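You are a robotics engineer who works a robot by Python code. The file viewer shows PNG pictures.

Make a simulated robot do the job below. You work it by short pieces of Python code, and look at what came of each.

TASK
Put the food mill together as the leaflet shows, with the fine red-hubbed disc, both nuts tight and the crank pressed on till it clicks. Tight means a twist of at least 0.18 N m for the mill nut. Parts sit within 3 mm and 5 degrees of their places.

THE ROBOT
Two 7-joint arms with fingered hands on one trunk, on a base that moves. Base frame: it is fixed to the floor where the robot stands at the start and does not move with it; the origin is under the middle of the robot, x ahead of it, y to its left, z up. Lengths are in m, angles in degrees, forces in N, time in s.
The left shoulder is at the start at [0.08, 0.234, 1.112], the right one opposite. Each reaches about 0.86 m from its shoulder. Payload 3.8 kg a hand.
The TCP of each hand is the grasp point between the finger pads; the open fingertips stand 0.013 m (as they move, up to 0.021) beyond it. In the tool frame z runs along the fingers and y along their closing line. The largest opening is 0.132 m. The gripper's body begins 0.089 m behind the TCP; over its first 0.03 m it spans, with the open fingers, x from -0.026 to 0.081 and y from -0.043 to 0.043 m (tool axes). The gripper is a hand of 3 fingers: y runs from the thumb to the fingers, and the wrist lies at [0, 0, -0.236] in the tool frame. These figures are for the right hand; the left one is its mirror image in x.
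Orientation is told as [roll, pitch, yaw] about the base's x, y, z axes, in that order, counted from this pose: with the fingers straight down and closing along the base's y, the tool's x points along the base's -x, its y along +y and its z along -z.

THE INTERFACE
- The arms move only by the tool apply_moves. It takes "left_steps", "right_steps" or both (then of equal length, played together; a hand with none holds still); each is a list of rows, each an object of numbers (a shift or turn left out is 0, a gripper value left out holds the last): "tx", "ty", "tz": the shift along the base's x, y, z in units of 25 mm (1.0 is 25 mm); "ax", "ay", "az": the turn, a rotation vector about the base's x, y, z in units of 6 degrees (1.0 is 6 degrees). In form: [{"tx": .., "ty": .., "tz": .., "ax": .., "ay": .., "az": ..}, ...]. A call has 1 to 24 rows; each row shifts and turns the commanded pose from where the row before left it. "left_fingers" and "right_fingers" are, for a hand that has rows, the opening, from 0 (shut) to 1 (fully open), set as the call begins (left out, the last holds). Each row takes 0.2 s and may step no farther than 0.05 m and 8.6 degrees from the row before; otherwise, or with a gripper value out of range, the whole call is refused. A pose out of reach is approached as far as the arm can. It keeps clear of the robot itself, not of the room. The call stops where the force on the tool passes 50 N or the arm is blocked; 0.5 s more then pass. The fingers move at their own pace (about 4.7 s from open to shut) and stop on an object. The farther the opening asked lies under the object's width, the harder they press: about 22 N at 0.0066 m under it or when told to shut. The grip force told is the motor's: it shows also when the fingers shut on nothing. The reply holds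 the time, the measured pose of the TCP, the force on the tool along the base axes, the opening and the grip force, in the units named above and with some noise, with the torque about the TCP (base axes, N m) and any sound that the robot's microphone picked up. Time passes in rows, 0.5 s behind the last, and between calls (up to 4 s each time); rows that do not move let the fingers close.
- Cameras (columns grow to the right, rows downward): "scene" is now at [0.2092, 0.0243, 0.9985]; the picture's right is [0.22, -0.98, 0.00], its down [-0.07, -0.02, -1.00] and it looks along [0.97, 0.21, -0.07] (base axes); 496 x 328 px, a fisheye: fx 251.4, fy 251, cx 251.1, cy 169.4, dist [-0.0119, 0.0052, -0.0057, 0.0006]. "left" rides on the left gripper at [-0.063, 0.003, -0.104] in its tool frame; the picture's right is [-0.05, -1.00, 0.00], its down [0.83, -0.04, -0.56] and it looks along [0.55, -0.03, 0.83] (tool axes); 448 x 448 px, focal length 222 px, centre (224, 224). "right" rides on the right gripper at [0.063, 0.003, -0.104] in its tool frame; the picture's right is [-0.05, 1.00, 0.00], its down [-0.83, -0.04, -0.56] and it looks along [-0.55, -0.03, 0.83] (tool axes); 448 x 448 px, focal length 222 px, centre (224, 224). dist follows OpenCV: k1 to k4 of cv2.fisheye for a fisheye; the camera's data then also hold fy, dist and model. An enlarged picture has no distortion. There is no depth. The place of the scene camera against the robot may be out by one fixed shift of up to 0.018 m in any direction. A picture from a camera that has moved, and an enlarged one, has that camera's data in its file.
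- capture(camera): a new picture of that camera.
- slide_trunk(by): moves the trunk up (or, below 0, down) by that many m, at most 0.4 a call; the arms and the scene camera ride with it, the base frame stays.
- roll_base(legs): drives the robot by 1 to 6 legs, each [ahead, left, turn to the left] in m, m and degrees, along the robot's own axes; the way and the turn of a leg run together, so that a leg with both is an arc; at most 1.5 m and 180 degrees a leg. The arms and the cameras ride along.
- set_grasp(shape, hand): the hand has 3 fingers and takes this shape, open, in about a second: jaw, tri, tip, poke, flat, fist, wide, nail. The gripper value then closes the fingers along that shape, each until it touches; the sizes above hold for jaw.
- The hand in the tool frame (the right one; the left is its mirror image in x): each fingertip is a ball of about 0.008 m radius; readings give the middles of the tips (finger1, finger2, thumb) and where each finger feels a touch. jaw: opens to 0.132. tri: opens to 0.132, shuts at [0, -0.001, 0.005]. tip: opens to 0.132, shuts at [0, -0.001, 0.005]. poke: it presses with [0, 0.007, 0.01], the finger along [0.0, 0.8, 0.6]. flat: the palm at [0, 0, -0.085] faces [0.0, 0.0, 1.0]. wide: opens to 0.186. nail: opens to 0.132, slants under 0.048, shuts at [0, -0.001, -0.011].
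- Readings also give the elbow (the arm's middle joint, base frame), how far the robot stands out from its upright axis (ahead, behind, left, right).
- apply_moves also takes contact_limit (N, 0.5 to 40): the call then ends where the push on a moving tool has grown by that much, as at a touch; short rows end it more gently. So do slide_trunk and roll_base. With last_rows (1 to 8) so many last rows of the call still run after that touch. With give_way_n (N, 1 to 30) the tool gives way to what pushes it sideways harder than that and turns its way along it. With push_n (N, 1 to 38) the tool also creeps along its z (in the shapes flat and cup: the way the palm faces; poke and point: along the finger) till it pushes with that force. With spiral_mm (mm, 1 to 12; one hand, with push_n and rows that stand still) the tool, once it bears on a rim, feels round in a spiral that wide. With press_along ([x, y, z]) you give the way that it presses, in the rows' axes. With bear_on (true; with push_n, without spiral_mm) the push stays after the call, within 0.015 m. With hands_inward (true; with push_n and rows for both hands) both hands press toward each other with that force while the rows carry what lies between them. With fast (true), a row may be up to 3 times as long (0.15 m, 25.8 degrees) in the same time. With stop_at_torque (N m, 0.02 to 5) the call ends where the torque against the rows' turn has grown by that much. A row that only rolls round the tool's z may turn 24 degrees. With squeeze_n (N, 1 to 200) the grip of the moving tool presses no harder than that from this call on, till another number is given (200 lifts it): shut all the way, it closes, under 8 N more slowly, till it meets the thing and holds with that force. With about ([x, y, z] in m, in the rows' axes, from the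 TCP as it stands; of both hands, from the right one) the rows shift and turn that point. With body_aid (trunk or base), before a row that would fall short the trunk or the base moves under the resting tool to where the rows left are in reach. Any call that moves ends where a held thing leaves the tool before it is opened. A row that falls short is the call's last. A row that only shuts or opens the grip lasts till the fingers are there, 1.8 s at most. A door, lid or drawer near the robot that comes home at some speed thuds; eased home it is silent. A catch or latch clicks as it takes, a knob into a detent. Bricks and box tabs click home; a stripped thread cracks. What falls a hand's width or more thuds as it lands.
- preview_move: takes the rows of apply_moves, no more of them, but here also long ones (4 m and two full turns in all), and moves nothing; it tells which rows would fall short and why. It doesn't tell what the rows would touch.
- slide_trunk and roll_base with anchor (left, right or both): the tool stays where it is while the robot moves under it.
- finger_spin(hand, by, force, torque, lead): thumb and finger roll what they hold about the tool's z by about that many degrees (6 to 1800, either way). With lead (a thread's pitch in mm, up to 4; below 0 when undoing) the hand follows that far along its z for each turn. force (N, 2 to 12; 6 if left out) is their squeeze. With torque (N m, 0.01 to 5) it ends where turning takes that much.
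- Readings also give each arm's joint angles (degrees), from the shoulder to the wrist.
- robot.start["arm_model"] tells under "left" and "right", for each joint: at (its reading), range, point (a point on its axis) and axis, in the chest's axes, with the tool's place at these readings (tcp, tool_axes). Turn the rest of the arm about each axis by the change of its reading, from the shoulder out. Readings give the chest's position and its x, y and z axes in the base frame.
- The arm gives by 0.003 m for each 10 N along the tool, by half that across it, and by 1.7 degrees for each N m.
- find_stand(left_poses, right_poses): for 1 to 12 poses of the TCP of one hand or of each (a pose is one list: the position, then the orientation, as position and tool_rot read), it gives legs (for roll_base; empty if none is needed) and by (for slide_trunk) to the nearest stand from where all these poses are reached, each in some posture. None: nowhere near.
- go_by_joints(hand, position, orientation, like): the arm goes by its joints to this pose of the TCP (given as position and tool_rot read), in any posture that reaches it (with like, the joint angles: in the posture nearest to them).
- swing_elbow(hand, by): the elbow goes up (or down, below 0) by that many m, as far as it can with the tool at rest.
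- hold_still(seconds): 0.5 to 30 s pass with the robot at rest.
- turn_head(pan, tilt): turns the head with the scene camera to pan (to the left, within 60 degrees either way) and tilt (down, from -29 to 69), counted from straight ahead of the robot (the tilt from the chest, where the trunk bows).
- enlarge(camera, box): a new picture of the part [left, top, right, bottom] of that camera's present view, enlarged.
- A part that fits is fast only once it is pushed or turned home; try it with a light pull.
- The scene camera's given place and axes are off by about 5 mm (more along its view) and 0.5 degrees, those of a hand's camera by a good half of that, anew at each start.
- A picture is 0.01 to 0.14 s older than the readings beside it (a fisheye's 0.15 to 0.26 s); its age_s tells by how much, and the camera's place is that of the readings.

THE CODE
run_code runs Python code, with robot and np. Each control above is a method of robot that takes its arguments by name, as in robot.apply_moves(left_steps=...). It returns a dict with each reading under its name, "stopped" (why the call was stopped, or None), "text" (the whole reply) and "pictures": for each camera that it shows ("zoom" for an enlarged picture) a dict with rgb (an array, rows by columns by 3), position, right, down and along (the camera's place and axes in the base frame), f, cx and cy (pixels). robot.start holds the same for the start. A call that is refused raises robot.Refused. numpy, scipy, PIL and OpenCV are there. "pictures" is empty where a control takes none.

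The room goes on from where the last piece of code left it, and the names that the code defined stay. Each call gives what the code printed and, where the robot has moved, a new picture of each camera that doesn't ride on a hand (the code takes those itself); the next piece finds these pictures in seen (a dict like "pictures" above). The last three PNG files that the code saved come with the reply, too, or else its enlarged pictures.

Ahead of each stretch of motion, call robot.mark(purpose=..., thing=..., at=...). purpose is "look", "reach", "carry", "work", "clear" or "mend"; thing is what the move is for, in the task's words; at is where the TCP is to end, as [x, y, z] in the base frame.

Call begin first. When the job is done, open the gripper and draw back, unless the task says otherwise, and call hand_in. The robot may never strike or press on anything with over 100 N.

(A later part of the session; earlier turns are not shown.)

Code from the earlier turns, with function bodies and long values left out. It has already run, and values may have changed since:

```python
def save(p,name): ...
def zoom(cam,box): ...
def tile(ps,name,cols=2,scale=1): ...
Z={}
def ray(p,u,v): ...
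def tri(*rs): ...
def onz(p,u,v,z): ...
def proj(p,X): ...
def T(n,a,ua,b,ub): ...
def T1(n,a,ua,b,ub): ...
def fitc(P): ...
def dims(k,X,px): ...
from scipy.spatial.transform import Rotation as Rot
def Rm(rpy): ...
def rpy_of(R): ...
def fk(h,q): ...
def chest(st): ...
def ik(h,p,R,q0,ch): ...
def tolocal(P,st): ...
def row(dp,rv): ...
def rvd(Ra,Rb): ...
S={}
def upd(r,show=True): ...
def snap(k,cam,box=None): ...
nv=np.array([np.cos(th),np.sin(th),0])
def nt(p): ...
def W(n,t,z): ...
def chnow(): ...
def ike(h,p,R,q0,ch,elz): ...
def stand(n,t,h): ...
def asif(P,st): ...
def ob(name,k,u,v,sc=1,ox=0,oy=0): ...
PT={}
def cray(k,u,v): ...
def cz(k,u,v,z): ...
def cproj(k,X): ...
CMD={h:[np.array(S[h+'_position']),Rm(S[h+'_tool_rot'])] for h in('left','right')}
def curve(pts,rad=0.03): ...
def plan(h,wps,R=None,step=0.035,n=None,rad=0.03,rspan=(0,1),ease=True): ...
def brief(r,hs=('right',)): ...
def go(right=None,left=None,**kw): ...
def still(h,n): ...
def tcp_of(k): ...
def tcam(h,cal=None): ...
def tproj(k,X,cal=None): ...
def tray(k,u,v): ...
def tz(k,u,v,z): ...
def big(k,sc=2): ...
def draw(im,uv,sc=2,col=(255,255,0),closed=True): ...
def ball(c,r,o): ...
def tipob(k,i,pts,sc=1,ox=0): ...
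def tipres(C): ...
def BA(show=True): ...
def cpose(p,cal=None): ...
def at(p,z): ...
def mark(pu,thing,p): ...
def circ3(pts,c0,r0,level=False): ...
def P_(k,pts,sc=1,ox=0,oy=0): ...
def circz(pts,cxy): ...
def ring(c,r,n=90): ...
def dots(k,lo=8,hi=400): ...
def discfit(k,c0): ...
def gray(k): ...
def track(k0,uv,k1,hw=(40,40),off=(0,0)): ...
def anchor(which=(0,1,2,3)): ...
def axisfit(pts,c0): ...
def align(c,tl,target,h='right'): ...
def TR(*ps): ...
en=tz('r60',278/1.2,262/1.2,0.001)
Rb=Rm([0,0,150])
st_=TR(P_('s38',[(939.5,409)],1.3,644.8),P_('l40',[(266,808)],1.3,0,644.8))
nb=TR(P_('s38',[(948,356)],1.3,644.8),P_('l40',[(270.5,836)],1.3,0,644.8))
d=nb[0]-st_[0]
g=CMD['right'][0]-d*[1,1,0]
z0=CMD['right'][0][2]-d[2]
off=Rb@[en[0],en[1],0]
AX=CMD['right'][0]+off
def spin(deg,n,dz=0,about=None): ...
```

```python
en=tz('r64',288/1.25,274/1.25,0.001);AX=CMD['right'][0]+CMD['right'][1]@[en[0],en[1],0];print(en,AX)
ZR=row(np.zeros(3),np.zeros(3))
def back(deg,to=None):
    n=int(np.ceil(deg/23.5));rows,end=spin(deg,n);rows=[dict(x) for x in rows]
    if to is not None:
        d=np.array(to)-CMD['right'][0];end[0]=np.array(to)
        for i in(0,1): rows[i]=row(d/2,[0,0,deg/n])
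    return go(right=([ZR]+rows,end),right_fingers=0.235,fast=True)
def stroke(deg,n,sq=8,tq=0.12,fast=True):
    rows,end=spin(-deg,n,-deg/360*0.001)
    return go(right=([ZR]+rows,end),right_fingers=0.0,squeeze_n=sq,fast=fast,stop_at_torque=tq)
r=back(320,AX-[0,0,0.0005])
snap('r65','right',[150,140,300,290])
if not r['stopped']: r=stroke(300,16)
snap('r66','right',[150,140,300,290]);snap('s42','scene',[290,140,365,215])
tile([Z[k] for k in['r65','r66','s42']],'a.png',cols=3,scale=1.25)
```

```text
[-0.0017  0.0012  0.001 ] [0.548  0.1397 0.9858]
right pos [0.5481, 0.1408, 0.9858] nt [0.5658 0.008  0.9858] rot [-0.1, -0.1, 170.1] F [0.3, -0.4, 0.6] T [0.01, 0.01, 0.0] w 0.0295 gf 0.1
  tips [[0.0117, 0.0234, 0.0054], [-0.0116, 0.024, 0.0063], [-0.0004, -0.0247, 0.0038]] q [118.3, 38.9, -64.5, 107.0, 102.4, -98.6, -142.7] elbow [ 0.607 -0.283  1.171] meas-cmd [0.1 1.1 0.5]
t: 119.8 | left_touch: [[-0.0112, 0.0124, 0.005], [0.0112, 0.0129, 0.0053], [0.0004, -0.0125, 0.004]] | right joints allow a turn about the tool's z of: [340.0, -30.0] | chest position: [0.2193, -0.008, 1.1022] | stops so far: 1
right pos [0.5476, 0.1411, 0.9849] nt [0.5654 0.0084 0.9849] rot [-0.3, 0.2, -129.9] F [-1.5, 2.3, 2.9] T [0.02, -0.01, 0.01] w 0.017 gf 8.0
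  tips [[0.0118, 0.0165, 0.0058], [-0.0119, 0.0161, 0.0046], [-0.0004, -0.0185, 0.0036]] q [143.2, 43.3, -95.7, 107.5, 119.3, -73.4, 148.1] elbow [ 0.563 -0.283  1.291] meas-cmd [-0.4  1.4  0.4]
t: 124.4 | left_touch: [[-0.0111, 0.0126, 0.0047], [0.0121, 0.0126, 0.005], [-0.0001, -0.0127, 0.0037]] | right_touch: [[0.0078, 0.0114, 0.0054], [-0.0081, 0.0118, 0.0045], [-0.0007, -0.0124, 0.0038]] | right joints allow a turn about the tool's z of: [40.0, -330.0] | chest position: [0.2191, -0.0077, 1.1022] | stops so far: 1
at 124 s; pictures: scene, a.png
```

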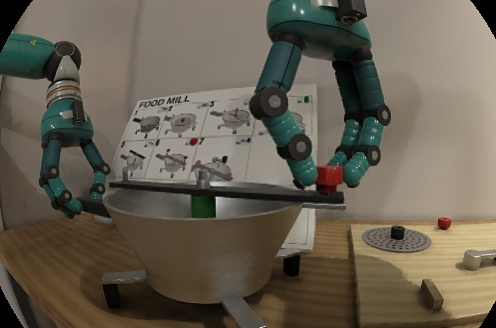

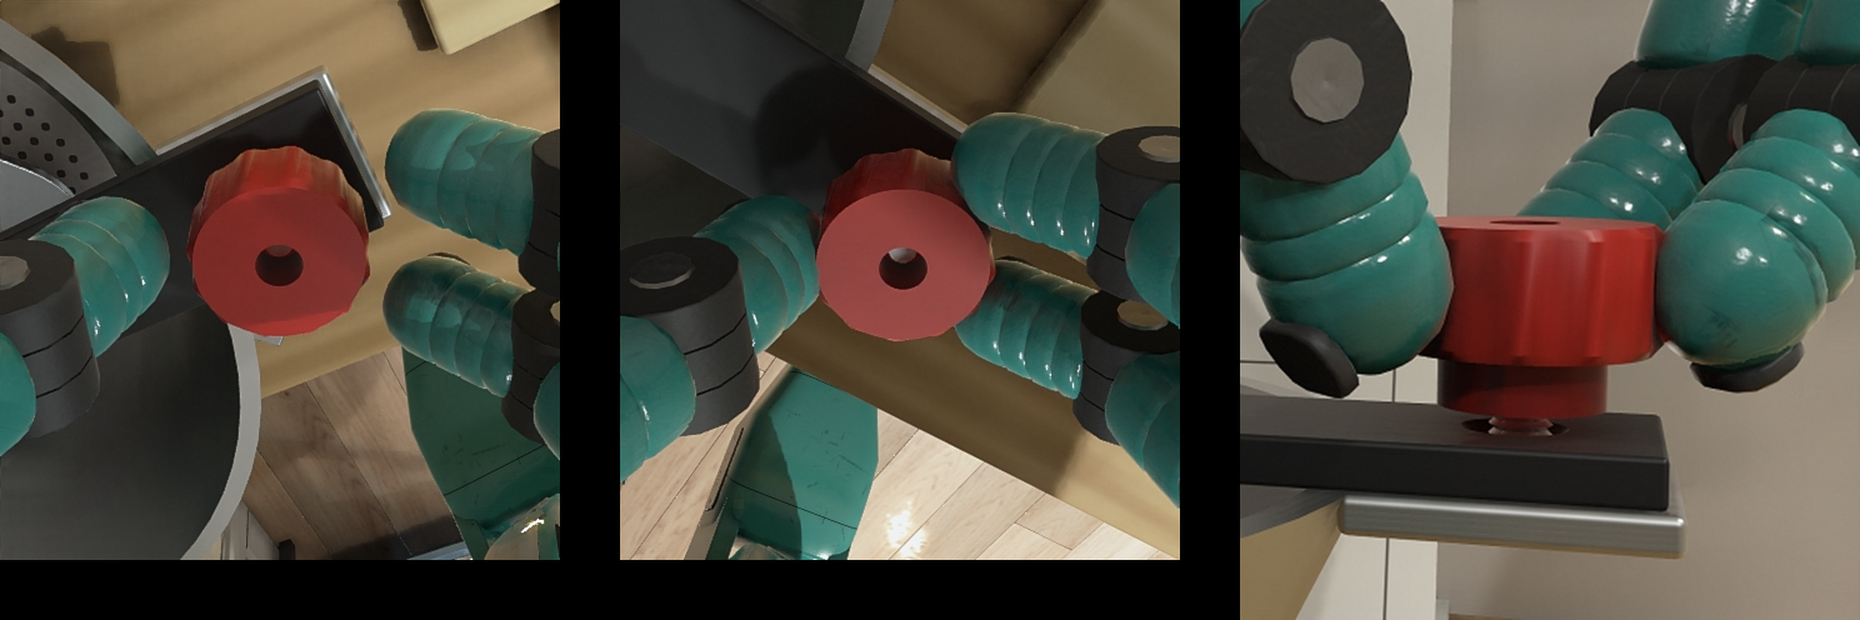

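```python
r=back(300,CMD['right'][0]+[-0.0001,0.0003,0])
if not r['stopped']: r=stroke(300,16)
snap('r67','right',[150,140,300,290]);snap('s43','scene',[303,165,353,215])
tile([Z[k] for k in['r67','s43']],'a.png',cols=2,scale=1.5)
```

```text
right pos [0.5492, 0.141, 0.9837] nt [0.567  0.0079 0.9837] rot [0.1, -0.1, 170.1] F [-0.1, -1.0, -0.7] T [0.04, -0.02, 0.0] w 0.0317 gf 0.1
  tips [[0.0122, 0.0232, 0.0056], [-0.0124, 0.0232, 0.0051], [0.0, -0.025, 0.0035]] q [117.6, 38.4, -63.8, 107.0, 101.8, -99.4, -142.5] elbow [ 0.61  -0.283  1.169] meas-cmd [ 1.3  1.  -0.8]
t: 128.7 | left_touch: [[-0.0114, 0.0127, 0.0052], [0.0118, 0.0122, 0.0051], [0.0001, -0.0133, 0.004]] | right joints allow a turn about the tool's z of: [340.0, -30.0] | chest position: [0.2195, -0.0079, 1.1018] | stops so far: 1
right pos [0.5483, 0.1397, 0.9823] nt [0.5658 0.0069 0.9823] rot [0.1, 0.0, -130.2] F [-1.2, -1.1, 2.6] T [-0.03, 0.01, 0.0] w 0.0165 gf 7.9
  tips [[0.0111, 0.0144, 0.0054], [-0.0112, 0.0153, 0.0053], [-0.0009, -0.0185, 0.0039]] q [142.7, 43.0, -95.5, 107.5, 118.9, -73.9, 148.6] elbow [ 0.563 -0.285  1.286] meas-cmd [ 0.4 -0.3 -1.3]
t: 133.4 | left_touch: [[-0.0118, 0.0132, 0.0057], [0.0123, 0.0131, 0.0047], [-0.0002, -0.0131, 0.0037]] | right_touch: [[0.009, 0.0101, 0.0048], [-0.0077, 0.0092, 0.0051], [0.0001, -0.0135, 0.0042]] | right joints allow a turn about the tool's z of: [50.0, -330.0] | chest position: [0.2186, -0.0091, 1.1034] | stops so far: 1
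at 133 s; pictures: scene, a.png
```

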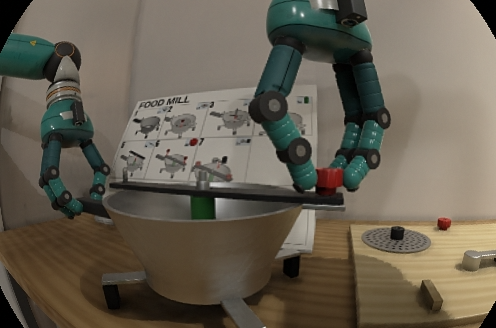

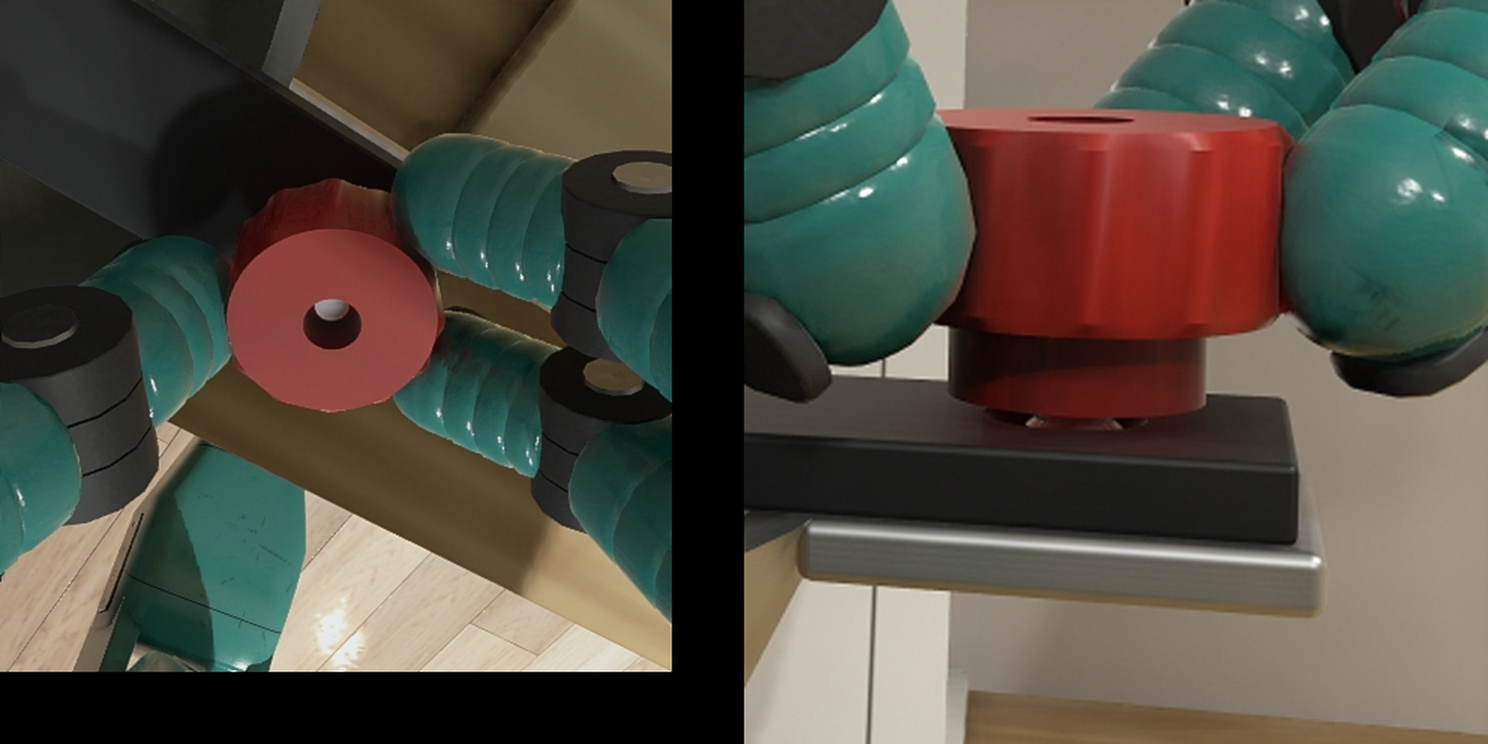

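```python
r=back(300,CMD['right'][0]+[0,0,0.0003])
if not r['stopped']: r=stroke(285,16,tq=0.1)
snap('r68','right',[150,140,300,290]);snap('s44','scene',[303,165,353,215])
tile([Z[k] for k in['r68','s44']],'a.png',cols=2,scale=1.5)
```

```text
right pos [0.5483, 0.1399, 0.9826] nt [0.5658 0.007  0.9826] rot [0.1, 0.0, 170.5] F [0.5, -0.3, 0.2] T [0.01, 0.01, 0.01] w 0.0303 gf 0.1
  tips [[0.0119, 0.023, 0.0063], [-0.012, 0.0237, 0.0055], [0.0006, -0.0252, 0.0049]] q [117.3, 38.4, -63.8, 107.1, 101.7, -99.4, -142.8] elbow [ 0.608 -0.284  1.162] meas-cmd [ 0.4 -0.1 -1.3]
t: 137.6 | left_touch: [[-0.0112, 0.0136, 0.0058], [0.0128, 0.0126, 0.005], [-0.0003, -0.0134, 0.004]] | right joints allow a turn about the tool's z of: [350.0, -30.0] | chest position: [0.2191, -0.0088, 1.1029] | stops so far: 1
right pos [0.5488, 0.1402, 0.9826] nt [0.5664 0.0072 0.9826] rot [0.1, -0.2, -114.8] F [0.3, 0.8, 0.4] T [-0.02, 0.01, 0.04] w 0.017 gf 7.9
  tips [[0.012, 0.0148, 0.0052], [-0.0118, 0.0157, 0.0046], [0.0005, -0.0186, 0.0036]] q [140.3, 43.1, -92.6, 107.3, 117.2, -76.1, 134.3] elbow [ 0.569 -0.283  1.278] meas-cmd [ 0.9  0.2 -0.5]
t: 142.6 | left_touch: [[-0.0113, 0.0129, 0.0047], [0.0118, 0.0131, 0.0051], [0.0002, -0.0125, 0.0042]] | right_touch: [[0.0089, 0.0099, 0.0052], [-0.0079, 0.01, 0.0053], [-0.0005, -0.0116, 0.0037]] | right joints allow a turn about the tool's z of: [60.0, -310.0] | chest position: [0.219, -0.0088, 1.1032] | stops so far: 1
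at 143 s; pictures: scene, a.png
```

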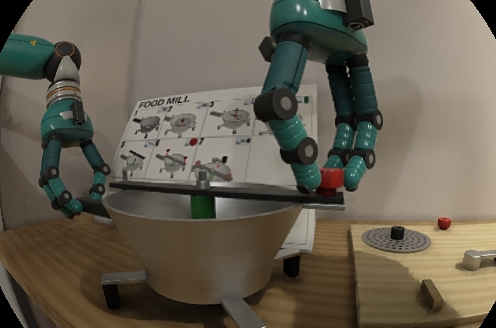

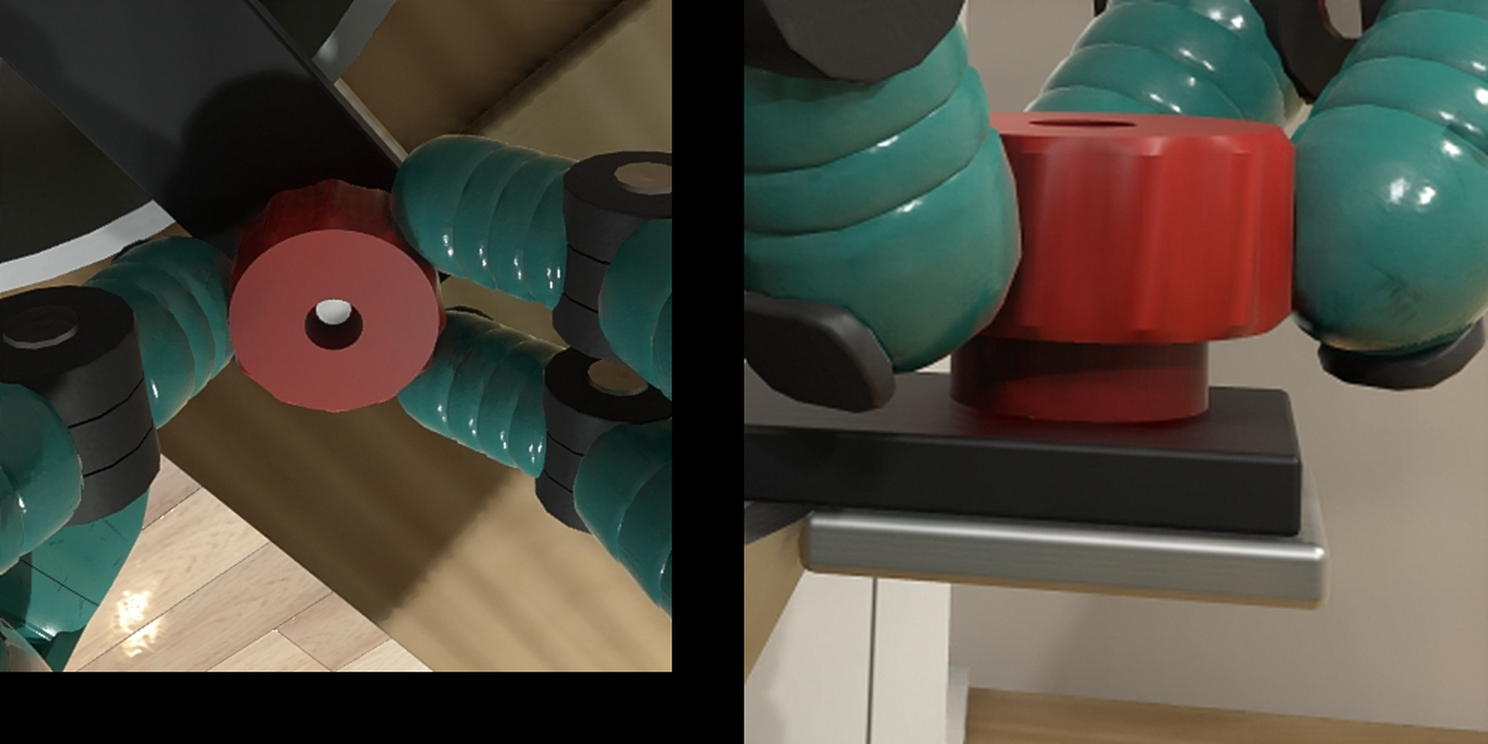

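```python
r=back(280)
def tighten(fastdeg,nf,slow,ns,tq,sq=12,close=True):
    a=spin(-fastdeg,nf,-fastdeg/360*.001)[0] if nf else []
    b=spin(-slow,ns,0)[0];end=spin(-fastdeg-slow,1,-fastdeg/360*.001)[1]
    kw=dict(right_fingers=0.0) if close else {}
    if nf: a=[row([0,0,0],[0,0,-fastdeg/nf])]*nf;end[0]=CMD['right'][0].copy()
    r=go(right=(([ZR] if close else [])+a+b,end),squeeze_n=sq,stop_at_torque=tq,**kw)
    CMD['right']=[end[0],Rm([0,0,S['right_tool_rot'][2]]) if r['stopped'] else end[1]]
    print('left F',S['left_force'],S['left_wrist_torque']);return r
if not r['stopped']: r=tighten(90,6,102,17,0.18)
snap('r69','right',[150,140,300,290]);snap('s45','scene',[303,165,353,215])
tile([Z[k] for k in['r69','s45']],'a.png',cols=2,scale=1.5)
```

```text
right pos [0.5485, 0.14, 0.984] nt [0.566  0.0071 0.984 ] rot [0.1, -0.1, 165.2] F [-1.2, 0.2, -0.3] T [0.01, 0.04, -0.01] w 0.0285 gf 0.1
  tips [[0.0123, 0.0229, 0.0065], [-0.0114, 0.0233, 0.0056], [-0.0001, -0.0237, 0.0048]] q [117.5, 38.5, -63.7, 107.1, 101.7, -99.4, -137.5] elbow [ 0.609 -0.286  1.166] meas-cmd [0.6 0.  0.9]
t: 146.5 | left_touch: [[-0.0107, 0.0129, 0.0048], [0.0117, 0.013, 0.0053], [-0.0005, -0.0138, 0.0042]] | right joints allow a turn about the tool's z of: [340.0, -30.0] | chest position: [0.2201, -0.0088, 1.1015] | stops so far: 1
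right pos [0.5486, 0.1391, 0.9829] nt [0.5659 0.0062 0.9829] rot [0.1, 0.4, -26.8] F [-0.3, -0.8, 0.3] T [0.03, 0.0, 0.04] w 0.0161 gf 11.6
  tips [[0.0122, 0.0154, 0.0053], [-0.0118, 0.0139, 0.0051], [-0.0004, -0.0193, 0.0042]] q [130.7, 42.9, -80.7, 107.5, 110.6, -84.8, 50.3] elbow [ 0.589 -0.293  1.236] meas-cmd [ 0.7 -0.9 -0.2]
t: 152.5 | left_touch: [[-0.0113, 0.0134, 0.005], [0.0114, 0.0131, 0.0054], [-0.0001, -0.0127, 0.0037]] | right_touch: [[0.0081, 0.0112, 0.0051], [-0.0078, 0.0098, 0.0041], [-0.0016, -0.0128, 0.0037]] | right joints allow a turn about the tool's z of: [150.0, -220.0] | chest position: [0.2185, -0.0091, 1.103] | stops so far: 1
left F [0.3, 0.4, 0.5] [0.0, 0.01, 0.01]
at 153 s; pictures: scene, a.png
```

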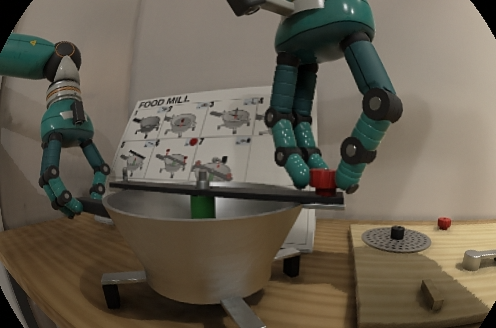

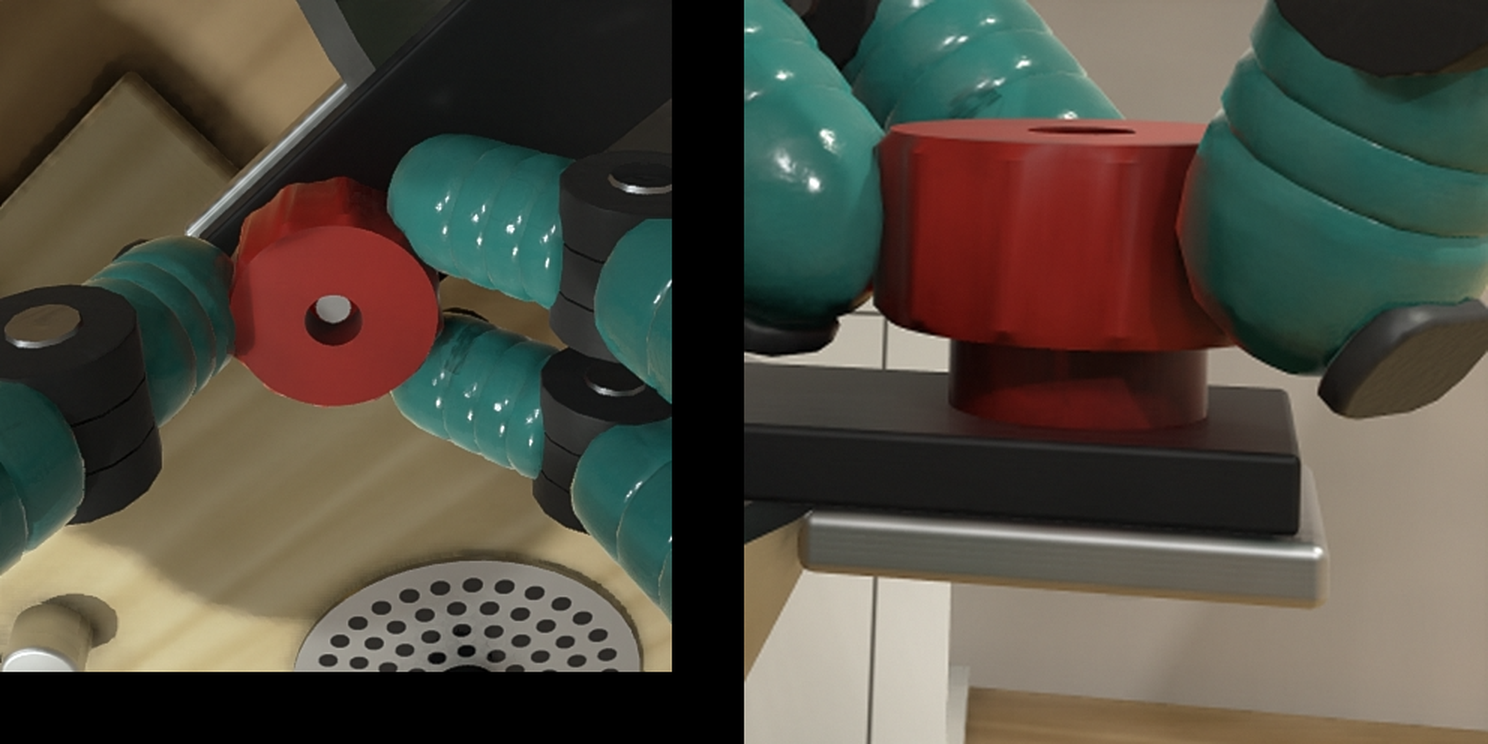

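```python
r=tighten(0,0,100,20,0.18,close=False)
snap('r70','right',[150,140,300,290]);snap('s46','scene',[303,165,353,215])
tile([Z[k] for k in['r69','r70','s46']],'a.png',cols=3,scale=1.25)
```

```text
right pos [0.5486, 0.1394, 0.9828] nt [0.566  0.0065 0.9828] rot [0.2, 0.0, -126.8] F [0.5, 0.1, 0.3] T [-0.04, -0.01, 0.03] w 0.0156 gf 11.8
  tips [[0.0122, 0.0154, 0.0053], [-0.0126, 0.0136, 0.0052], [-0.0004, -0.0193, 0.0042]] q [141.6, 43.0, -94.1, 107.4, 117.9, -75.0, 145.9] elbow [ 0.569 -0.285  1.283] meas-cmd [ 0.7 -0.6 -0.3]
t: 157.0 | left_touch: [[-0.011, 0.0134, 0.0035], [0.0121, 0.0126, 0.0055], [0.0003, -0.013, 0.0048]] | right_touch: [[0.0077, 0.0114, 0.0047], [-0.008, 0.0103, 0.0062], [-0.0006, -0.0133, 0.0037]] | right joints allow a turn about the tool's z of: [50.0, -320.0] | chest position: [0.2184, -0.0092, 1.1032] | stops so far: 1
left F [0.9, 0.1, 0.6] [-0.03, 0.0, 0.04]
at 157 s; pictures: scene, a.png
```

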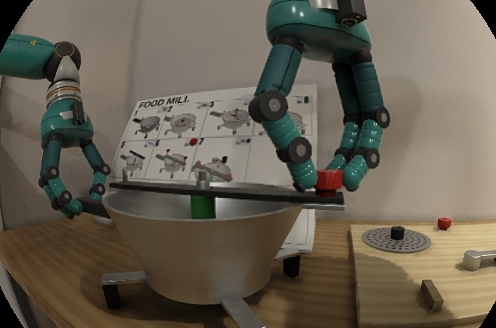

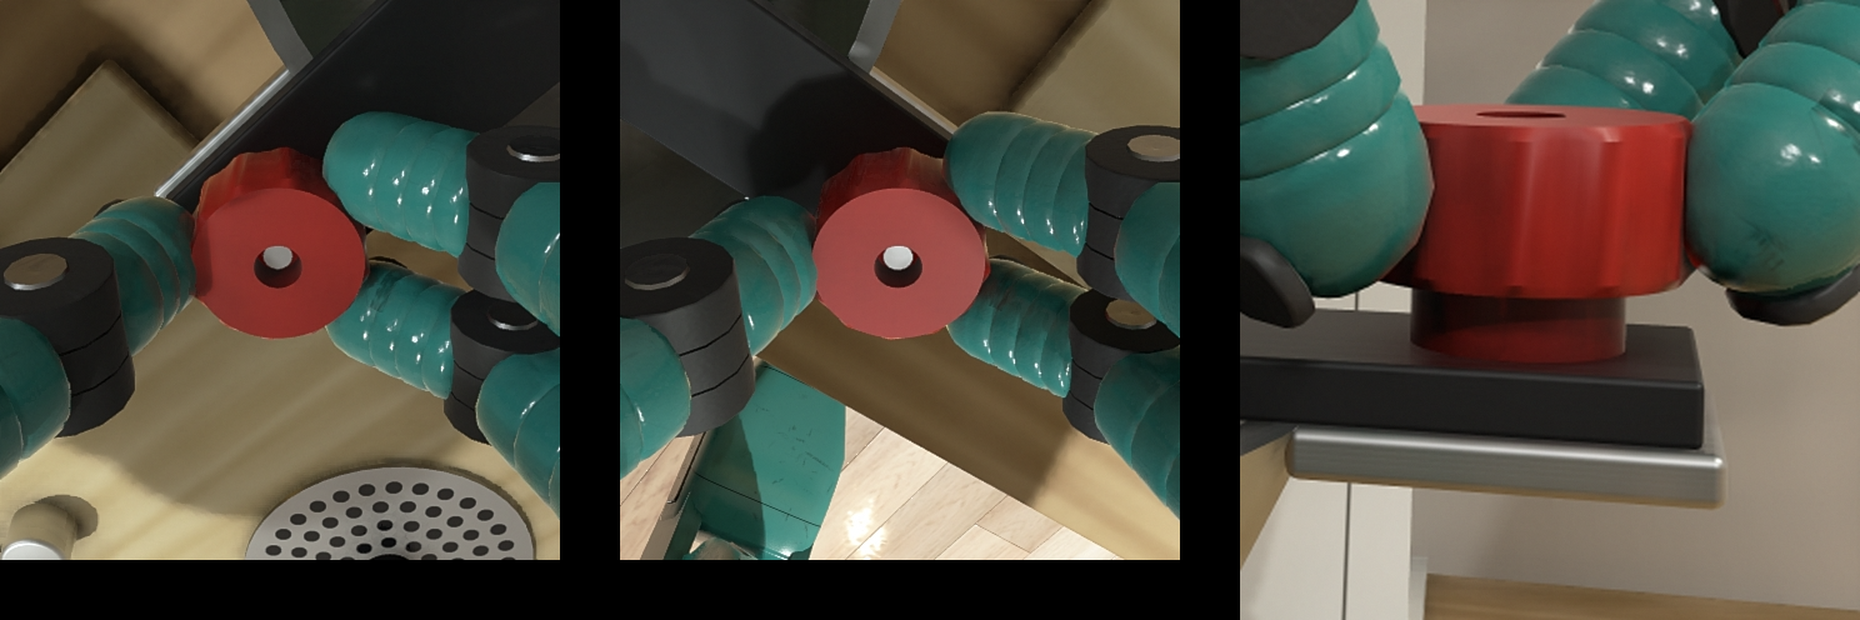

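```python
r=back(230,CMD['right'][0]+[0,0,-0.0006])
if not r['stopped']: r=tighten(0,0,138,23,0.18)
snap('r71','right',[150,140,300,290]);snap('s47','scene',[303,165,353,215])
tile([Z[k] for k in['r71','s46','s47']],'a.png',cols=3,scale=1.25)
```

```text
right pos [0.5485, 0.1403, 0.9815] nt [0.5661 0.0074 0.9815] rot [0.4, -0.1, 103.0] F [0.5, -0.3, -0.2] T [0.02, 0.02, 0.01] w 0.0291 gf 0.1
  tips [[0.0115, 0.0233, 0.006], [-0.0123, 0.024, 0.0063], [0.0011, -0.0251, 0.0051]] q [120.7, 39.9, -68.2, 107.0, 104.1, -95.3, -76.5] elbow [ 0.607 -0.286  1.183] meas-cmd [ 0.6  0.3 -1. ]
t: 161.1 | left_touch: [[-0.0104, 0.0129, 0.0053], [0.0112, 0.0131, 0.005], [0.0002, -0.0133, 0.0037]] | right joints allow a turn about the tool's z of: [280.0, -90.0] | chest position: [0.2199, -0.009, 1.1033] | stops so far: 1
right pos [0.5485, 0.1409, 0.9812] nt [0.5663 0.008  0.9812] rot [-0.1, -0.1, 52.1] F [0.0, -1.6, 0.0] T [0.03, 0.01, 0.09] w 0.0164 gf 12.5
  tips [[0.0118, 0.0148, 0.0052], [-0.0124, 0.0136, 0.0051], [-0.0003, -0.018, 0.0036]] q [124.2, 41.1, -72.7, 107.3, 106.1, -91.6, -26.4] elbow [ 0.603 -0.292  1.201] meas-cmd [0. 0. 0.]
t: 165.7 | left_touch: [[-0.0112, 0.0133, 0.0044], [0.0118, 0.0134, 0.0054], [0.0009, -0.013, 0.0037]] | right_touch: [[0.0074, 0.0113, 0.0045], [-0.0066, 0.0109, 0.0049], [0.0013, -0.0119, 0.004]] | right joints allow a turn about the tool's z of: [230.0, -150.0] | chest position: [0.2199, -0.0092, 1.1035] | stops so far: 1 | stopped in row 11 (right hand): the torque grew by the amount asked; the commanded pose is now the measured one
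left F [0.6, 0.1, -0.5] [-0.04, 0.02, -0.02]
at 166 s; pictures: scene, a.png
```

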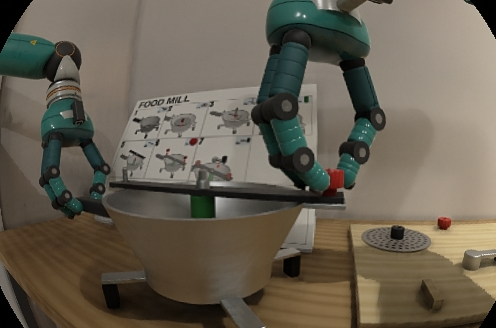

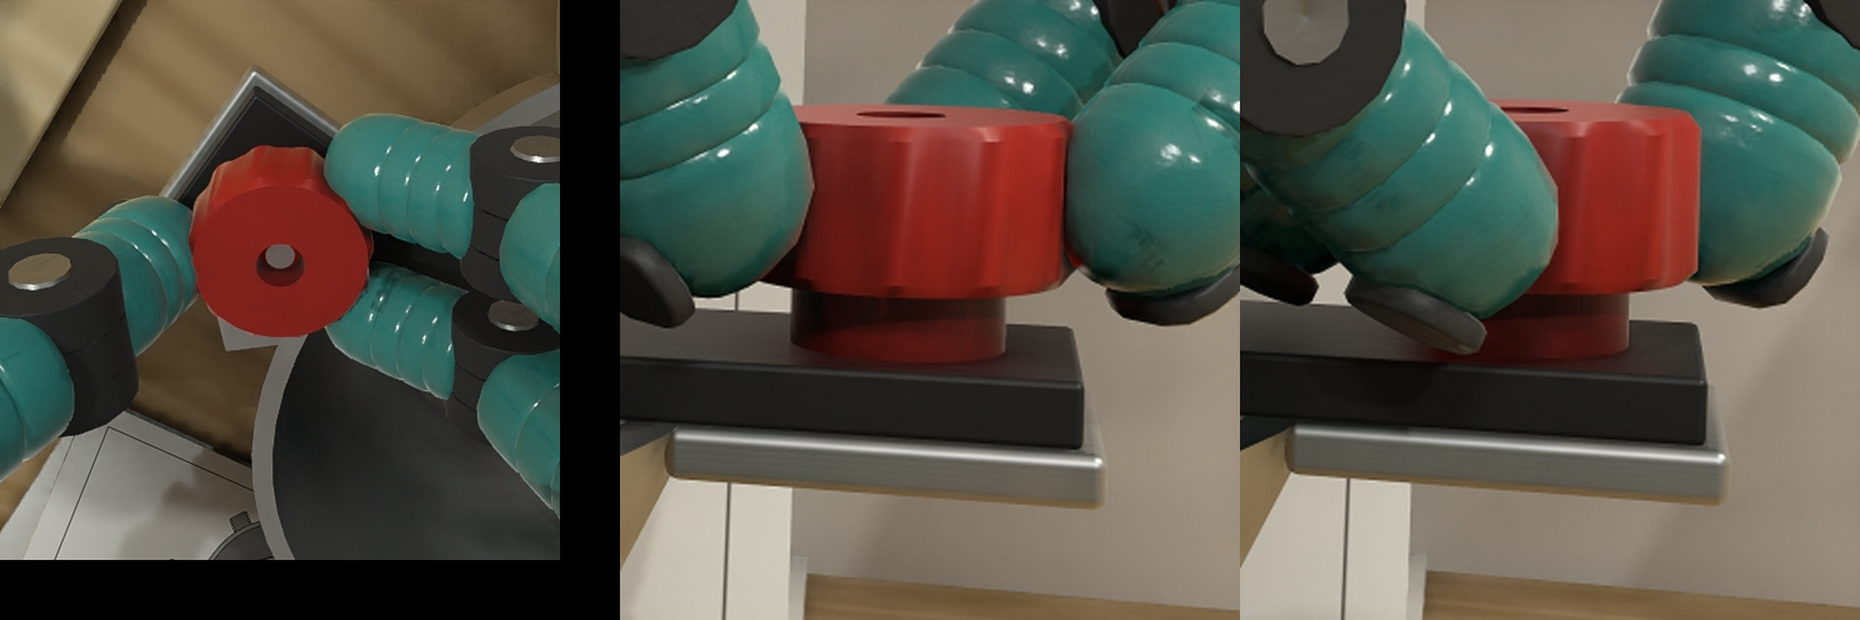

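```python
def nudge(deg):
    r=upd(robot.apply_moves(right_steps=spin(-deg,1)[0],stop_at_torque=0.3),False);CMD['right']=spin(-deg,1)[1]
    print('yaw',S['right_tool_rot'][2],'T',S['right_wrist_torque'],'F',S['right_force'],'gf',S['right_finger_force'],'L',S['left_force'],S['left_wrist_torque'],r['stopped'],[l for l in r['text'].split('\n') if 'sound' in l or 'heard' in l]);return S['right_wrist_torque'][2]
for i in range(4):
    if nudge(3)>=0.24: break
snap('r72','right',[150,140,300,290]);snap('s48','scene',[303,165,353,215])
tile([Z[k] for k in['r71','r72','s47','s48']],'a.png',cols=2,scale=1.25)
```

```text
yaw 49.2 T [-0.05, 0.0, 0.22] F [1.6, -2.0, 0.4] gf 11.7 L [0.7, 1.5, -0.4] [0.01, 0.04, -0.02] None []
yaw 46.5 T [0.0, 0.0, 0.22] F [-0.1, -0.6, 0.1] gf 12.0 L [0.9, -0.6, 0.2] [0.0, 0.04, -0.01] None []
yaw 43.3 T [0.0, 0.01, 0.25] F [-0.4, -1.4, -0.9] gf 12.0 L [0.9, -0.1, 0.5] [0.01, -0.03, 0.04] None []
at 167 s; pictures: scene, a.png
```

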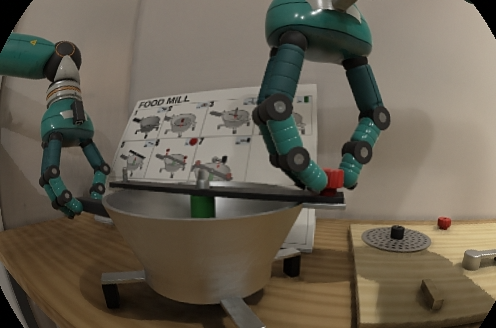

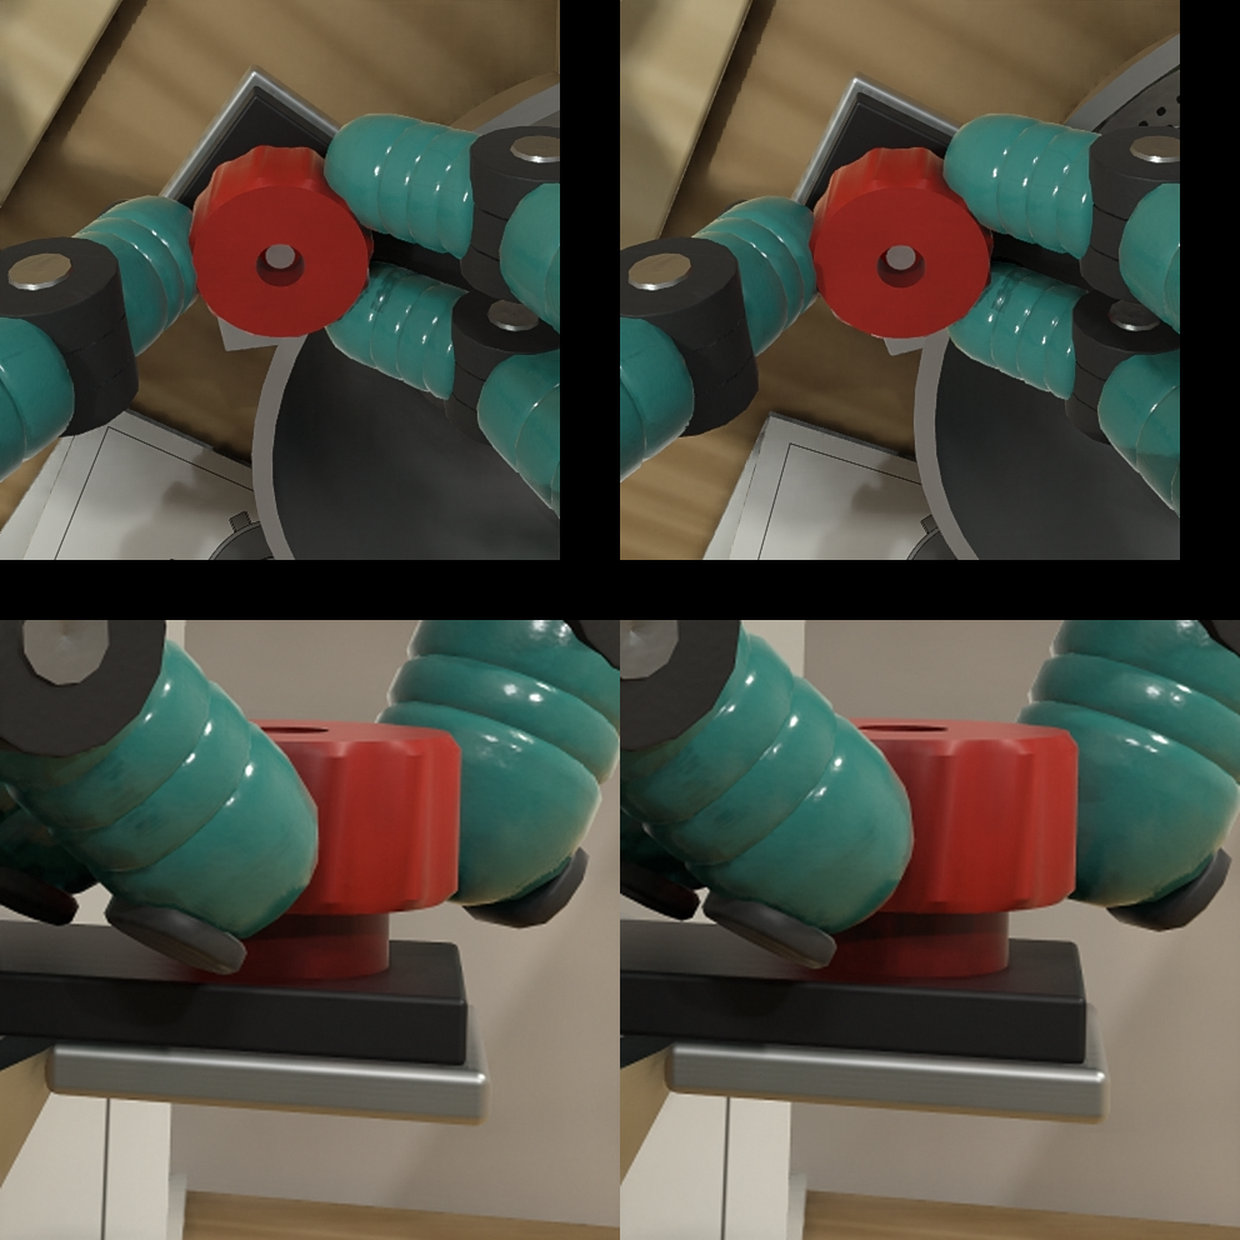

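```python
nudge(4)
snap('s49','scene',[303,165,353,215])
p0=CMD['right'][0].copy()
mark('clear','mill nut',at(p0,1.02))
r=go(right=still('right',1),right_fingers=0.27)
Rr=Rm([0,0,39]);gn=PT['nutB']-Rr[:,1]*0.0008
mark('reach','mill nut',at(gn,0.887))
r=go(right=plan('right',[at(p0,1.025),at(gn,0.975),at(gn,0.915)],Rr,step=0.04,rad=0.025))
snap('r73','right',[150,110,300,260]);snap('s50','scene',[303,165,353,215])
tile([Z[k] for k in['r73','s49','s50']],'a.png',cols=3,scale=1.25)
```

```text
yaw 39.3 T [-0.02, -0.05, 0.25] F [0.5, -2.0, -0.2] gf 11.9 L [1.5, 0.6, 0.2] [-0.02, -0.03, 0.01] None []
right pos [0.548, 0.141, 0.9824] nt [0.5658 0.0082 0.9824] rot [0.0, 0.1, 38.9] F [0.2, 0.0, -0.8] T [0.0, 0.0, 0.02] w 0.0372 gf 0.1
  tips [[0.0117, 0.0265, 0.0044], [-0.0121, 0.0245, 0.0058], [0.0002, -0.0276, 0.0039]] q [124.9, 41.2, -73.4, 107.2, 106.7, -91.0, -13.3] elbow [ 0.6   -0.29   1.207] meas-cmd [ 0.1  1.  -0.1]
t: 168.9 | left_mean force: [0.89, -0.09, 0.21] | left_touch: [[-0.011, 0.0127, 0.0049], [0.0115, 0.013, 0.0054], [-0.0008, -0.0133, 0.0041]] | right_mean force: [0.05, -0.86, -0.13] | right joints allow a turn about the tool's z of: [210.0, -160.0] | chest position: [0.2199, -0.009, 1.1035] | stops so far: 1
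right pos [0.8225, -0.0115, 0.9147] nt [ 0.7967 -0.2046  0.9147] rot [0.0, 0.2, 38.9] F [0.3, 0.5, -0.2] T [-0.02, 0.0, 0.01] w 0.0365 gf 0.1
  tips [[0.0117, 0.0265, 0.0044], [-0.0121, 0.0245, 0.0058], [0.0002, -0.0276, 0.0039]] q [109.3, 61.1, -76.7, 79.3, 97.3, -89.7, -64.8] elbow [ 0.585 -0.414  1.149] meas-cmd [ 1.5 -0.6 -0.3]
t: 172.2 | left_touch: [[-0.0112, 0.0127, 0.0052], [0.0118, 0.0135, 0.0052], [-0.0003, -0.0133, 0.0045]] | right joints allow a turn about the tool's z of: [240.0, -100.0] | chest position: [0.2199, -0.009, 1.1033] | stops so far: 1
at 172 s; pictures: scene, a.png
```

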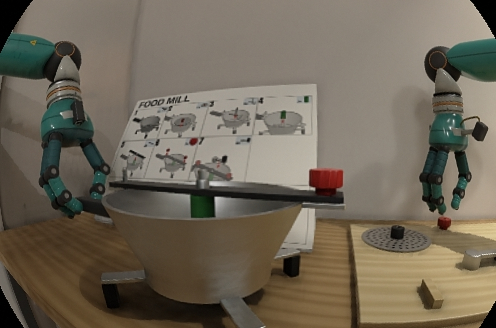

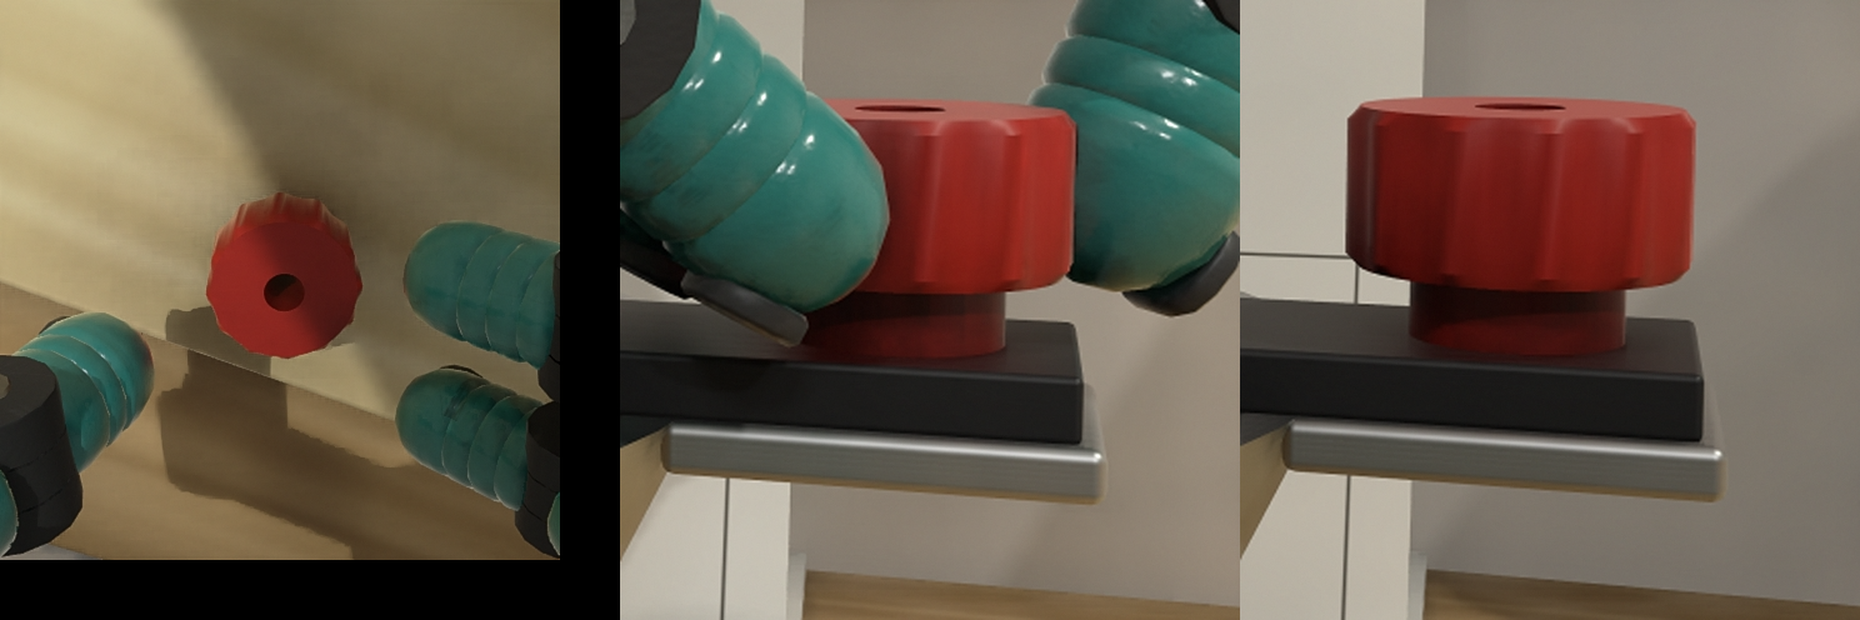

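```python
e=tz('r73',284/1.25,292/1.25,0.915-PT['nutB'][2]);print(e)
gn=CMD['right'][0]+Rr@[e[0],e[1]-0.0005,0]
r=go(right=plan('right',[at(gn,0.905),at(gn,0.8875)],n=4))
r=go(right=still('right',7),right_fingers=0.0,squeeze_n=4.5)
snap('r74','right',[150,140,300,290]);snap('s51','scene',[422,200,467,245])
tile([Z[k] for k in['r74','s51']],'a.png',cols=2,scale=1.25)
Rb=Rm([0,0,150]);tgt=PT['sL'].copy();p0=CMD['right'][0]
for y0 in (150,):
    rows=[row(at(p0,1.02)-p0,[0,0,0]),row(at(tgt,1.02)-at(p0,1.02),[0,0,y0-39]),row([0,0,-0.038],[0,0,0])]+[row([0,0,0],[0,0,-20])]*16
    print(robot.preview_move(right_steps=rows)['text'])
```

```text
[0.0003 0.001  0.0279]
right pos [0.8219, -0.0102, 0.8869] nt [ 0.7965 -0.2032  0.8869] rot [0.0, 0.2, 38.9] F [0.7, -0.3, -0.7] T [0.0, -0.02, 0.01] w 0.0365 gf 0.1
  tips [[0.0117, 0.0265, 0.0044], [-0.0121, 0.0245, 0.0058], [0.0002, -0.0276, 0.0039]] q [106.6, 60.4, -77.0, 79.7, 95.7, -87.2, -64.5] elbow [ 0.587 -0.415  1.133] meas-cmd [ 1.5  0.6 -0.6]
t: 173.3 | left_touch: [[-0.0102, 0.0131, 0.0048], [0.0126, 0.0131, 0.0046], [0.0001, -0.0133, 0.004]] | right joints allow a turn about the tool's z of: [240.0, -100.0] | chest position: [0.2199, -0.009, 1.1033] | stops so far: 1
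right pos [0.8219, -0.0104, 0.8872] nt [ 0.7964 -0.2034  0.8872] rot [0.0, 0.2, 38.9] F [0.6, -0.5, 0.5] T [0.01, -0.01, -0.02] w 0.0178 gf 4.6
  tips [[0.0124, 0.0169, 0.0048], [-0.0115, 0.0156, 0.0054], [0.0, -0.0196, 0.0045]] q [106.6, 60.4, -77.0, 79.8, 95.7, -87.2, -64.5] elbow [ 0.587 -0.415  1.133] meas-cmd [ 1.5  0.4 -0.3]
t: 175.7 | left_mean force: [0.12, 0.03, -0.11] | left_touch: [[-0.0115, 0.0135, 0.0052], [0.012, 0.0121, 0.006], [-0.0008, -0.0127, 0.0035]] | right_mean force: [0.18, -0.14, 0.22] | right_touch: [[0.0085, 0.0114, 0.005], [-0.0079, 0.0094, 0.0053], [0.0001, -0.0121, 0.0034]] | right joints allow a turn about the tool's z of: [240.0, -100.0] | chest position: [0.2199, -0.009, 1.1033] | stops so far: 1
every row is in reach
right fingertips at the last pose, as now bent (base frame): [[0.516, 0.323, 0.976], [0.493, 0.32, 0.976], [0.499, 0.357, 0.977]]
at 176 s; pictures: scene, a.png
```

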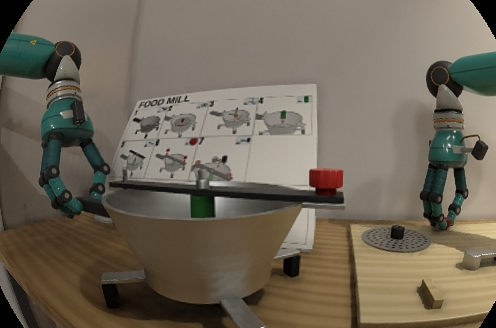

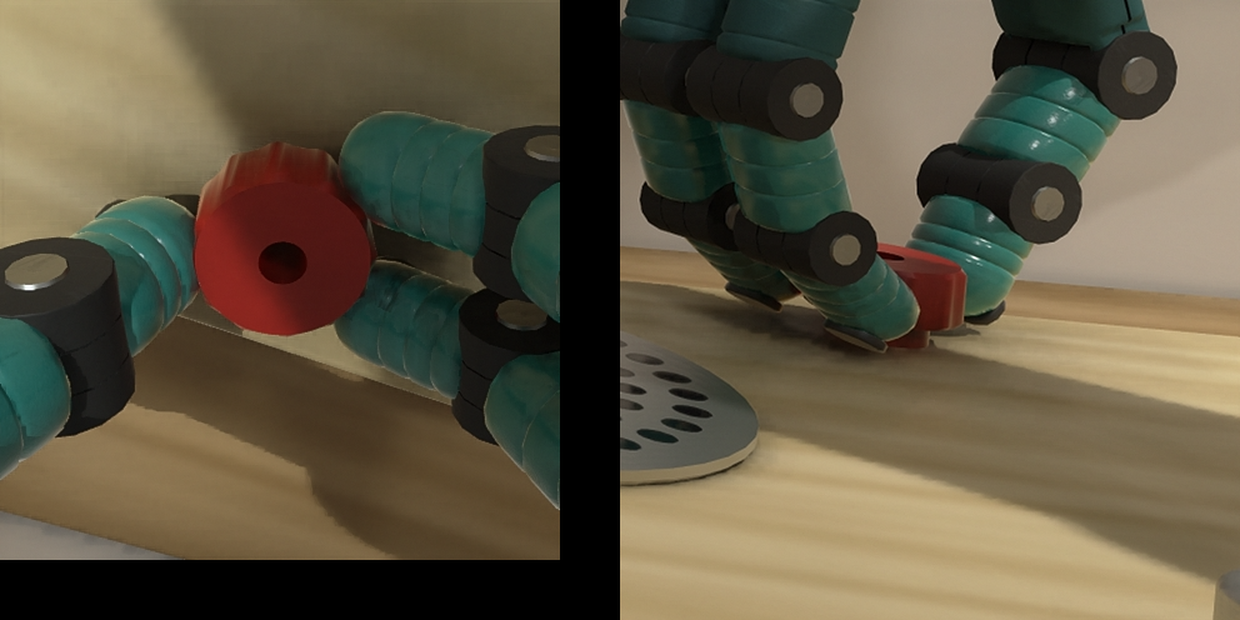

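```python
en=tz('r74',283/1.25,262/1.25,0.0004);print(en)
tgt=PT['sL']-Rb@[en[0],en[1],0]-nv*0.0006
mark('carry','mill nut',at(tgt,0.987))
r=go(right=plan('right',[at(p0,0.935),W(0.62,-0.05,1.02),W(0.572,0.15,1.02),at(tgt,1.018),at(tgt,1.001)],Rb,rad=0.04,n=24,rspan=(0.08,0.92)))
snap('r75','right',[150,140,300,290]);snap('s52','scene',[100,135,160,195]);snap('l44','left',[175,305,270,400]);snap('s53','scene',[0,0,220,260])
tile([Z[k] for k in['r75','s52','l44','s53']],'a.png',cols=2,scale=1.3)
```

```text
[0.0006 0.0006 0.0004]
right pos [0.5004, 0.3391, 1.0001] nt [0.5661 0.2119 1.0001] rot [-0.1, 0.1, 149.8] F [0.4, -1.2, -0.2] T [0.01, -0.02, 0.04] w 0.0168 gf 4.5
  tips [[0.0124, 0.0169, 0.0048], [-0.0124, 0.0153, 0.0061], [-0.0001, -0.0181, 0.0037]] q [132.5, 2.2, -68.1, 53.4, 98.9, -98.7, -137.2] elbow [ 0.532 -0.08   1.186] meas-cmd [ 0.2  0.7 -0.9]
t: 181.0 | left_touch: [[-0.0106, 0.013, 0.005], [0.0119, 0.0134, 0.0061], [-0.0005, -0.0134, 0.0033]] | right_touch: [[0.0079, 0.0118, 0.0047], [-0.0082, 0.0096, 0.0058], [0.0, -0.0114, 0.0039]] | right joints allow a turn about the tool's z of: [320.0, -30.0] | chest position: [0.2199, -0.0083, 1.1015] | stops so far: 1
at 181 s; pictures: scene, a.png
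```

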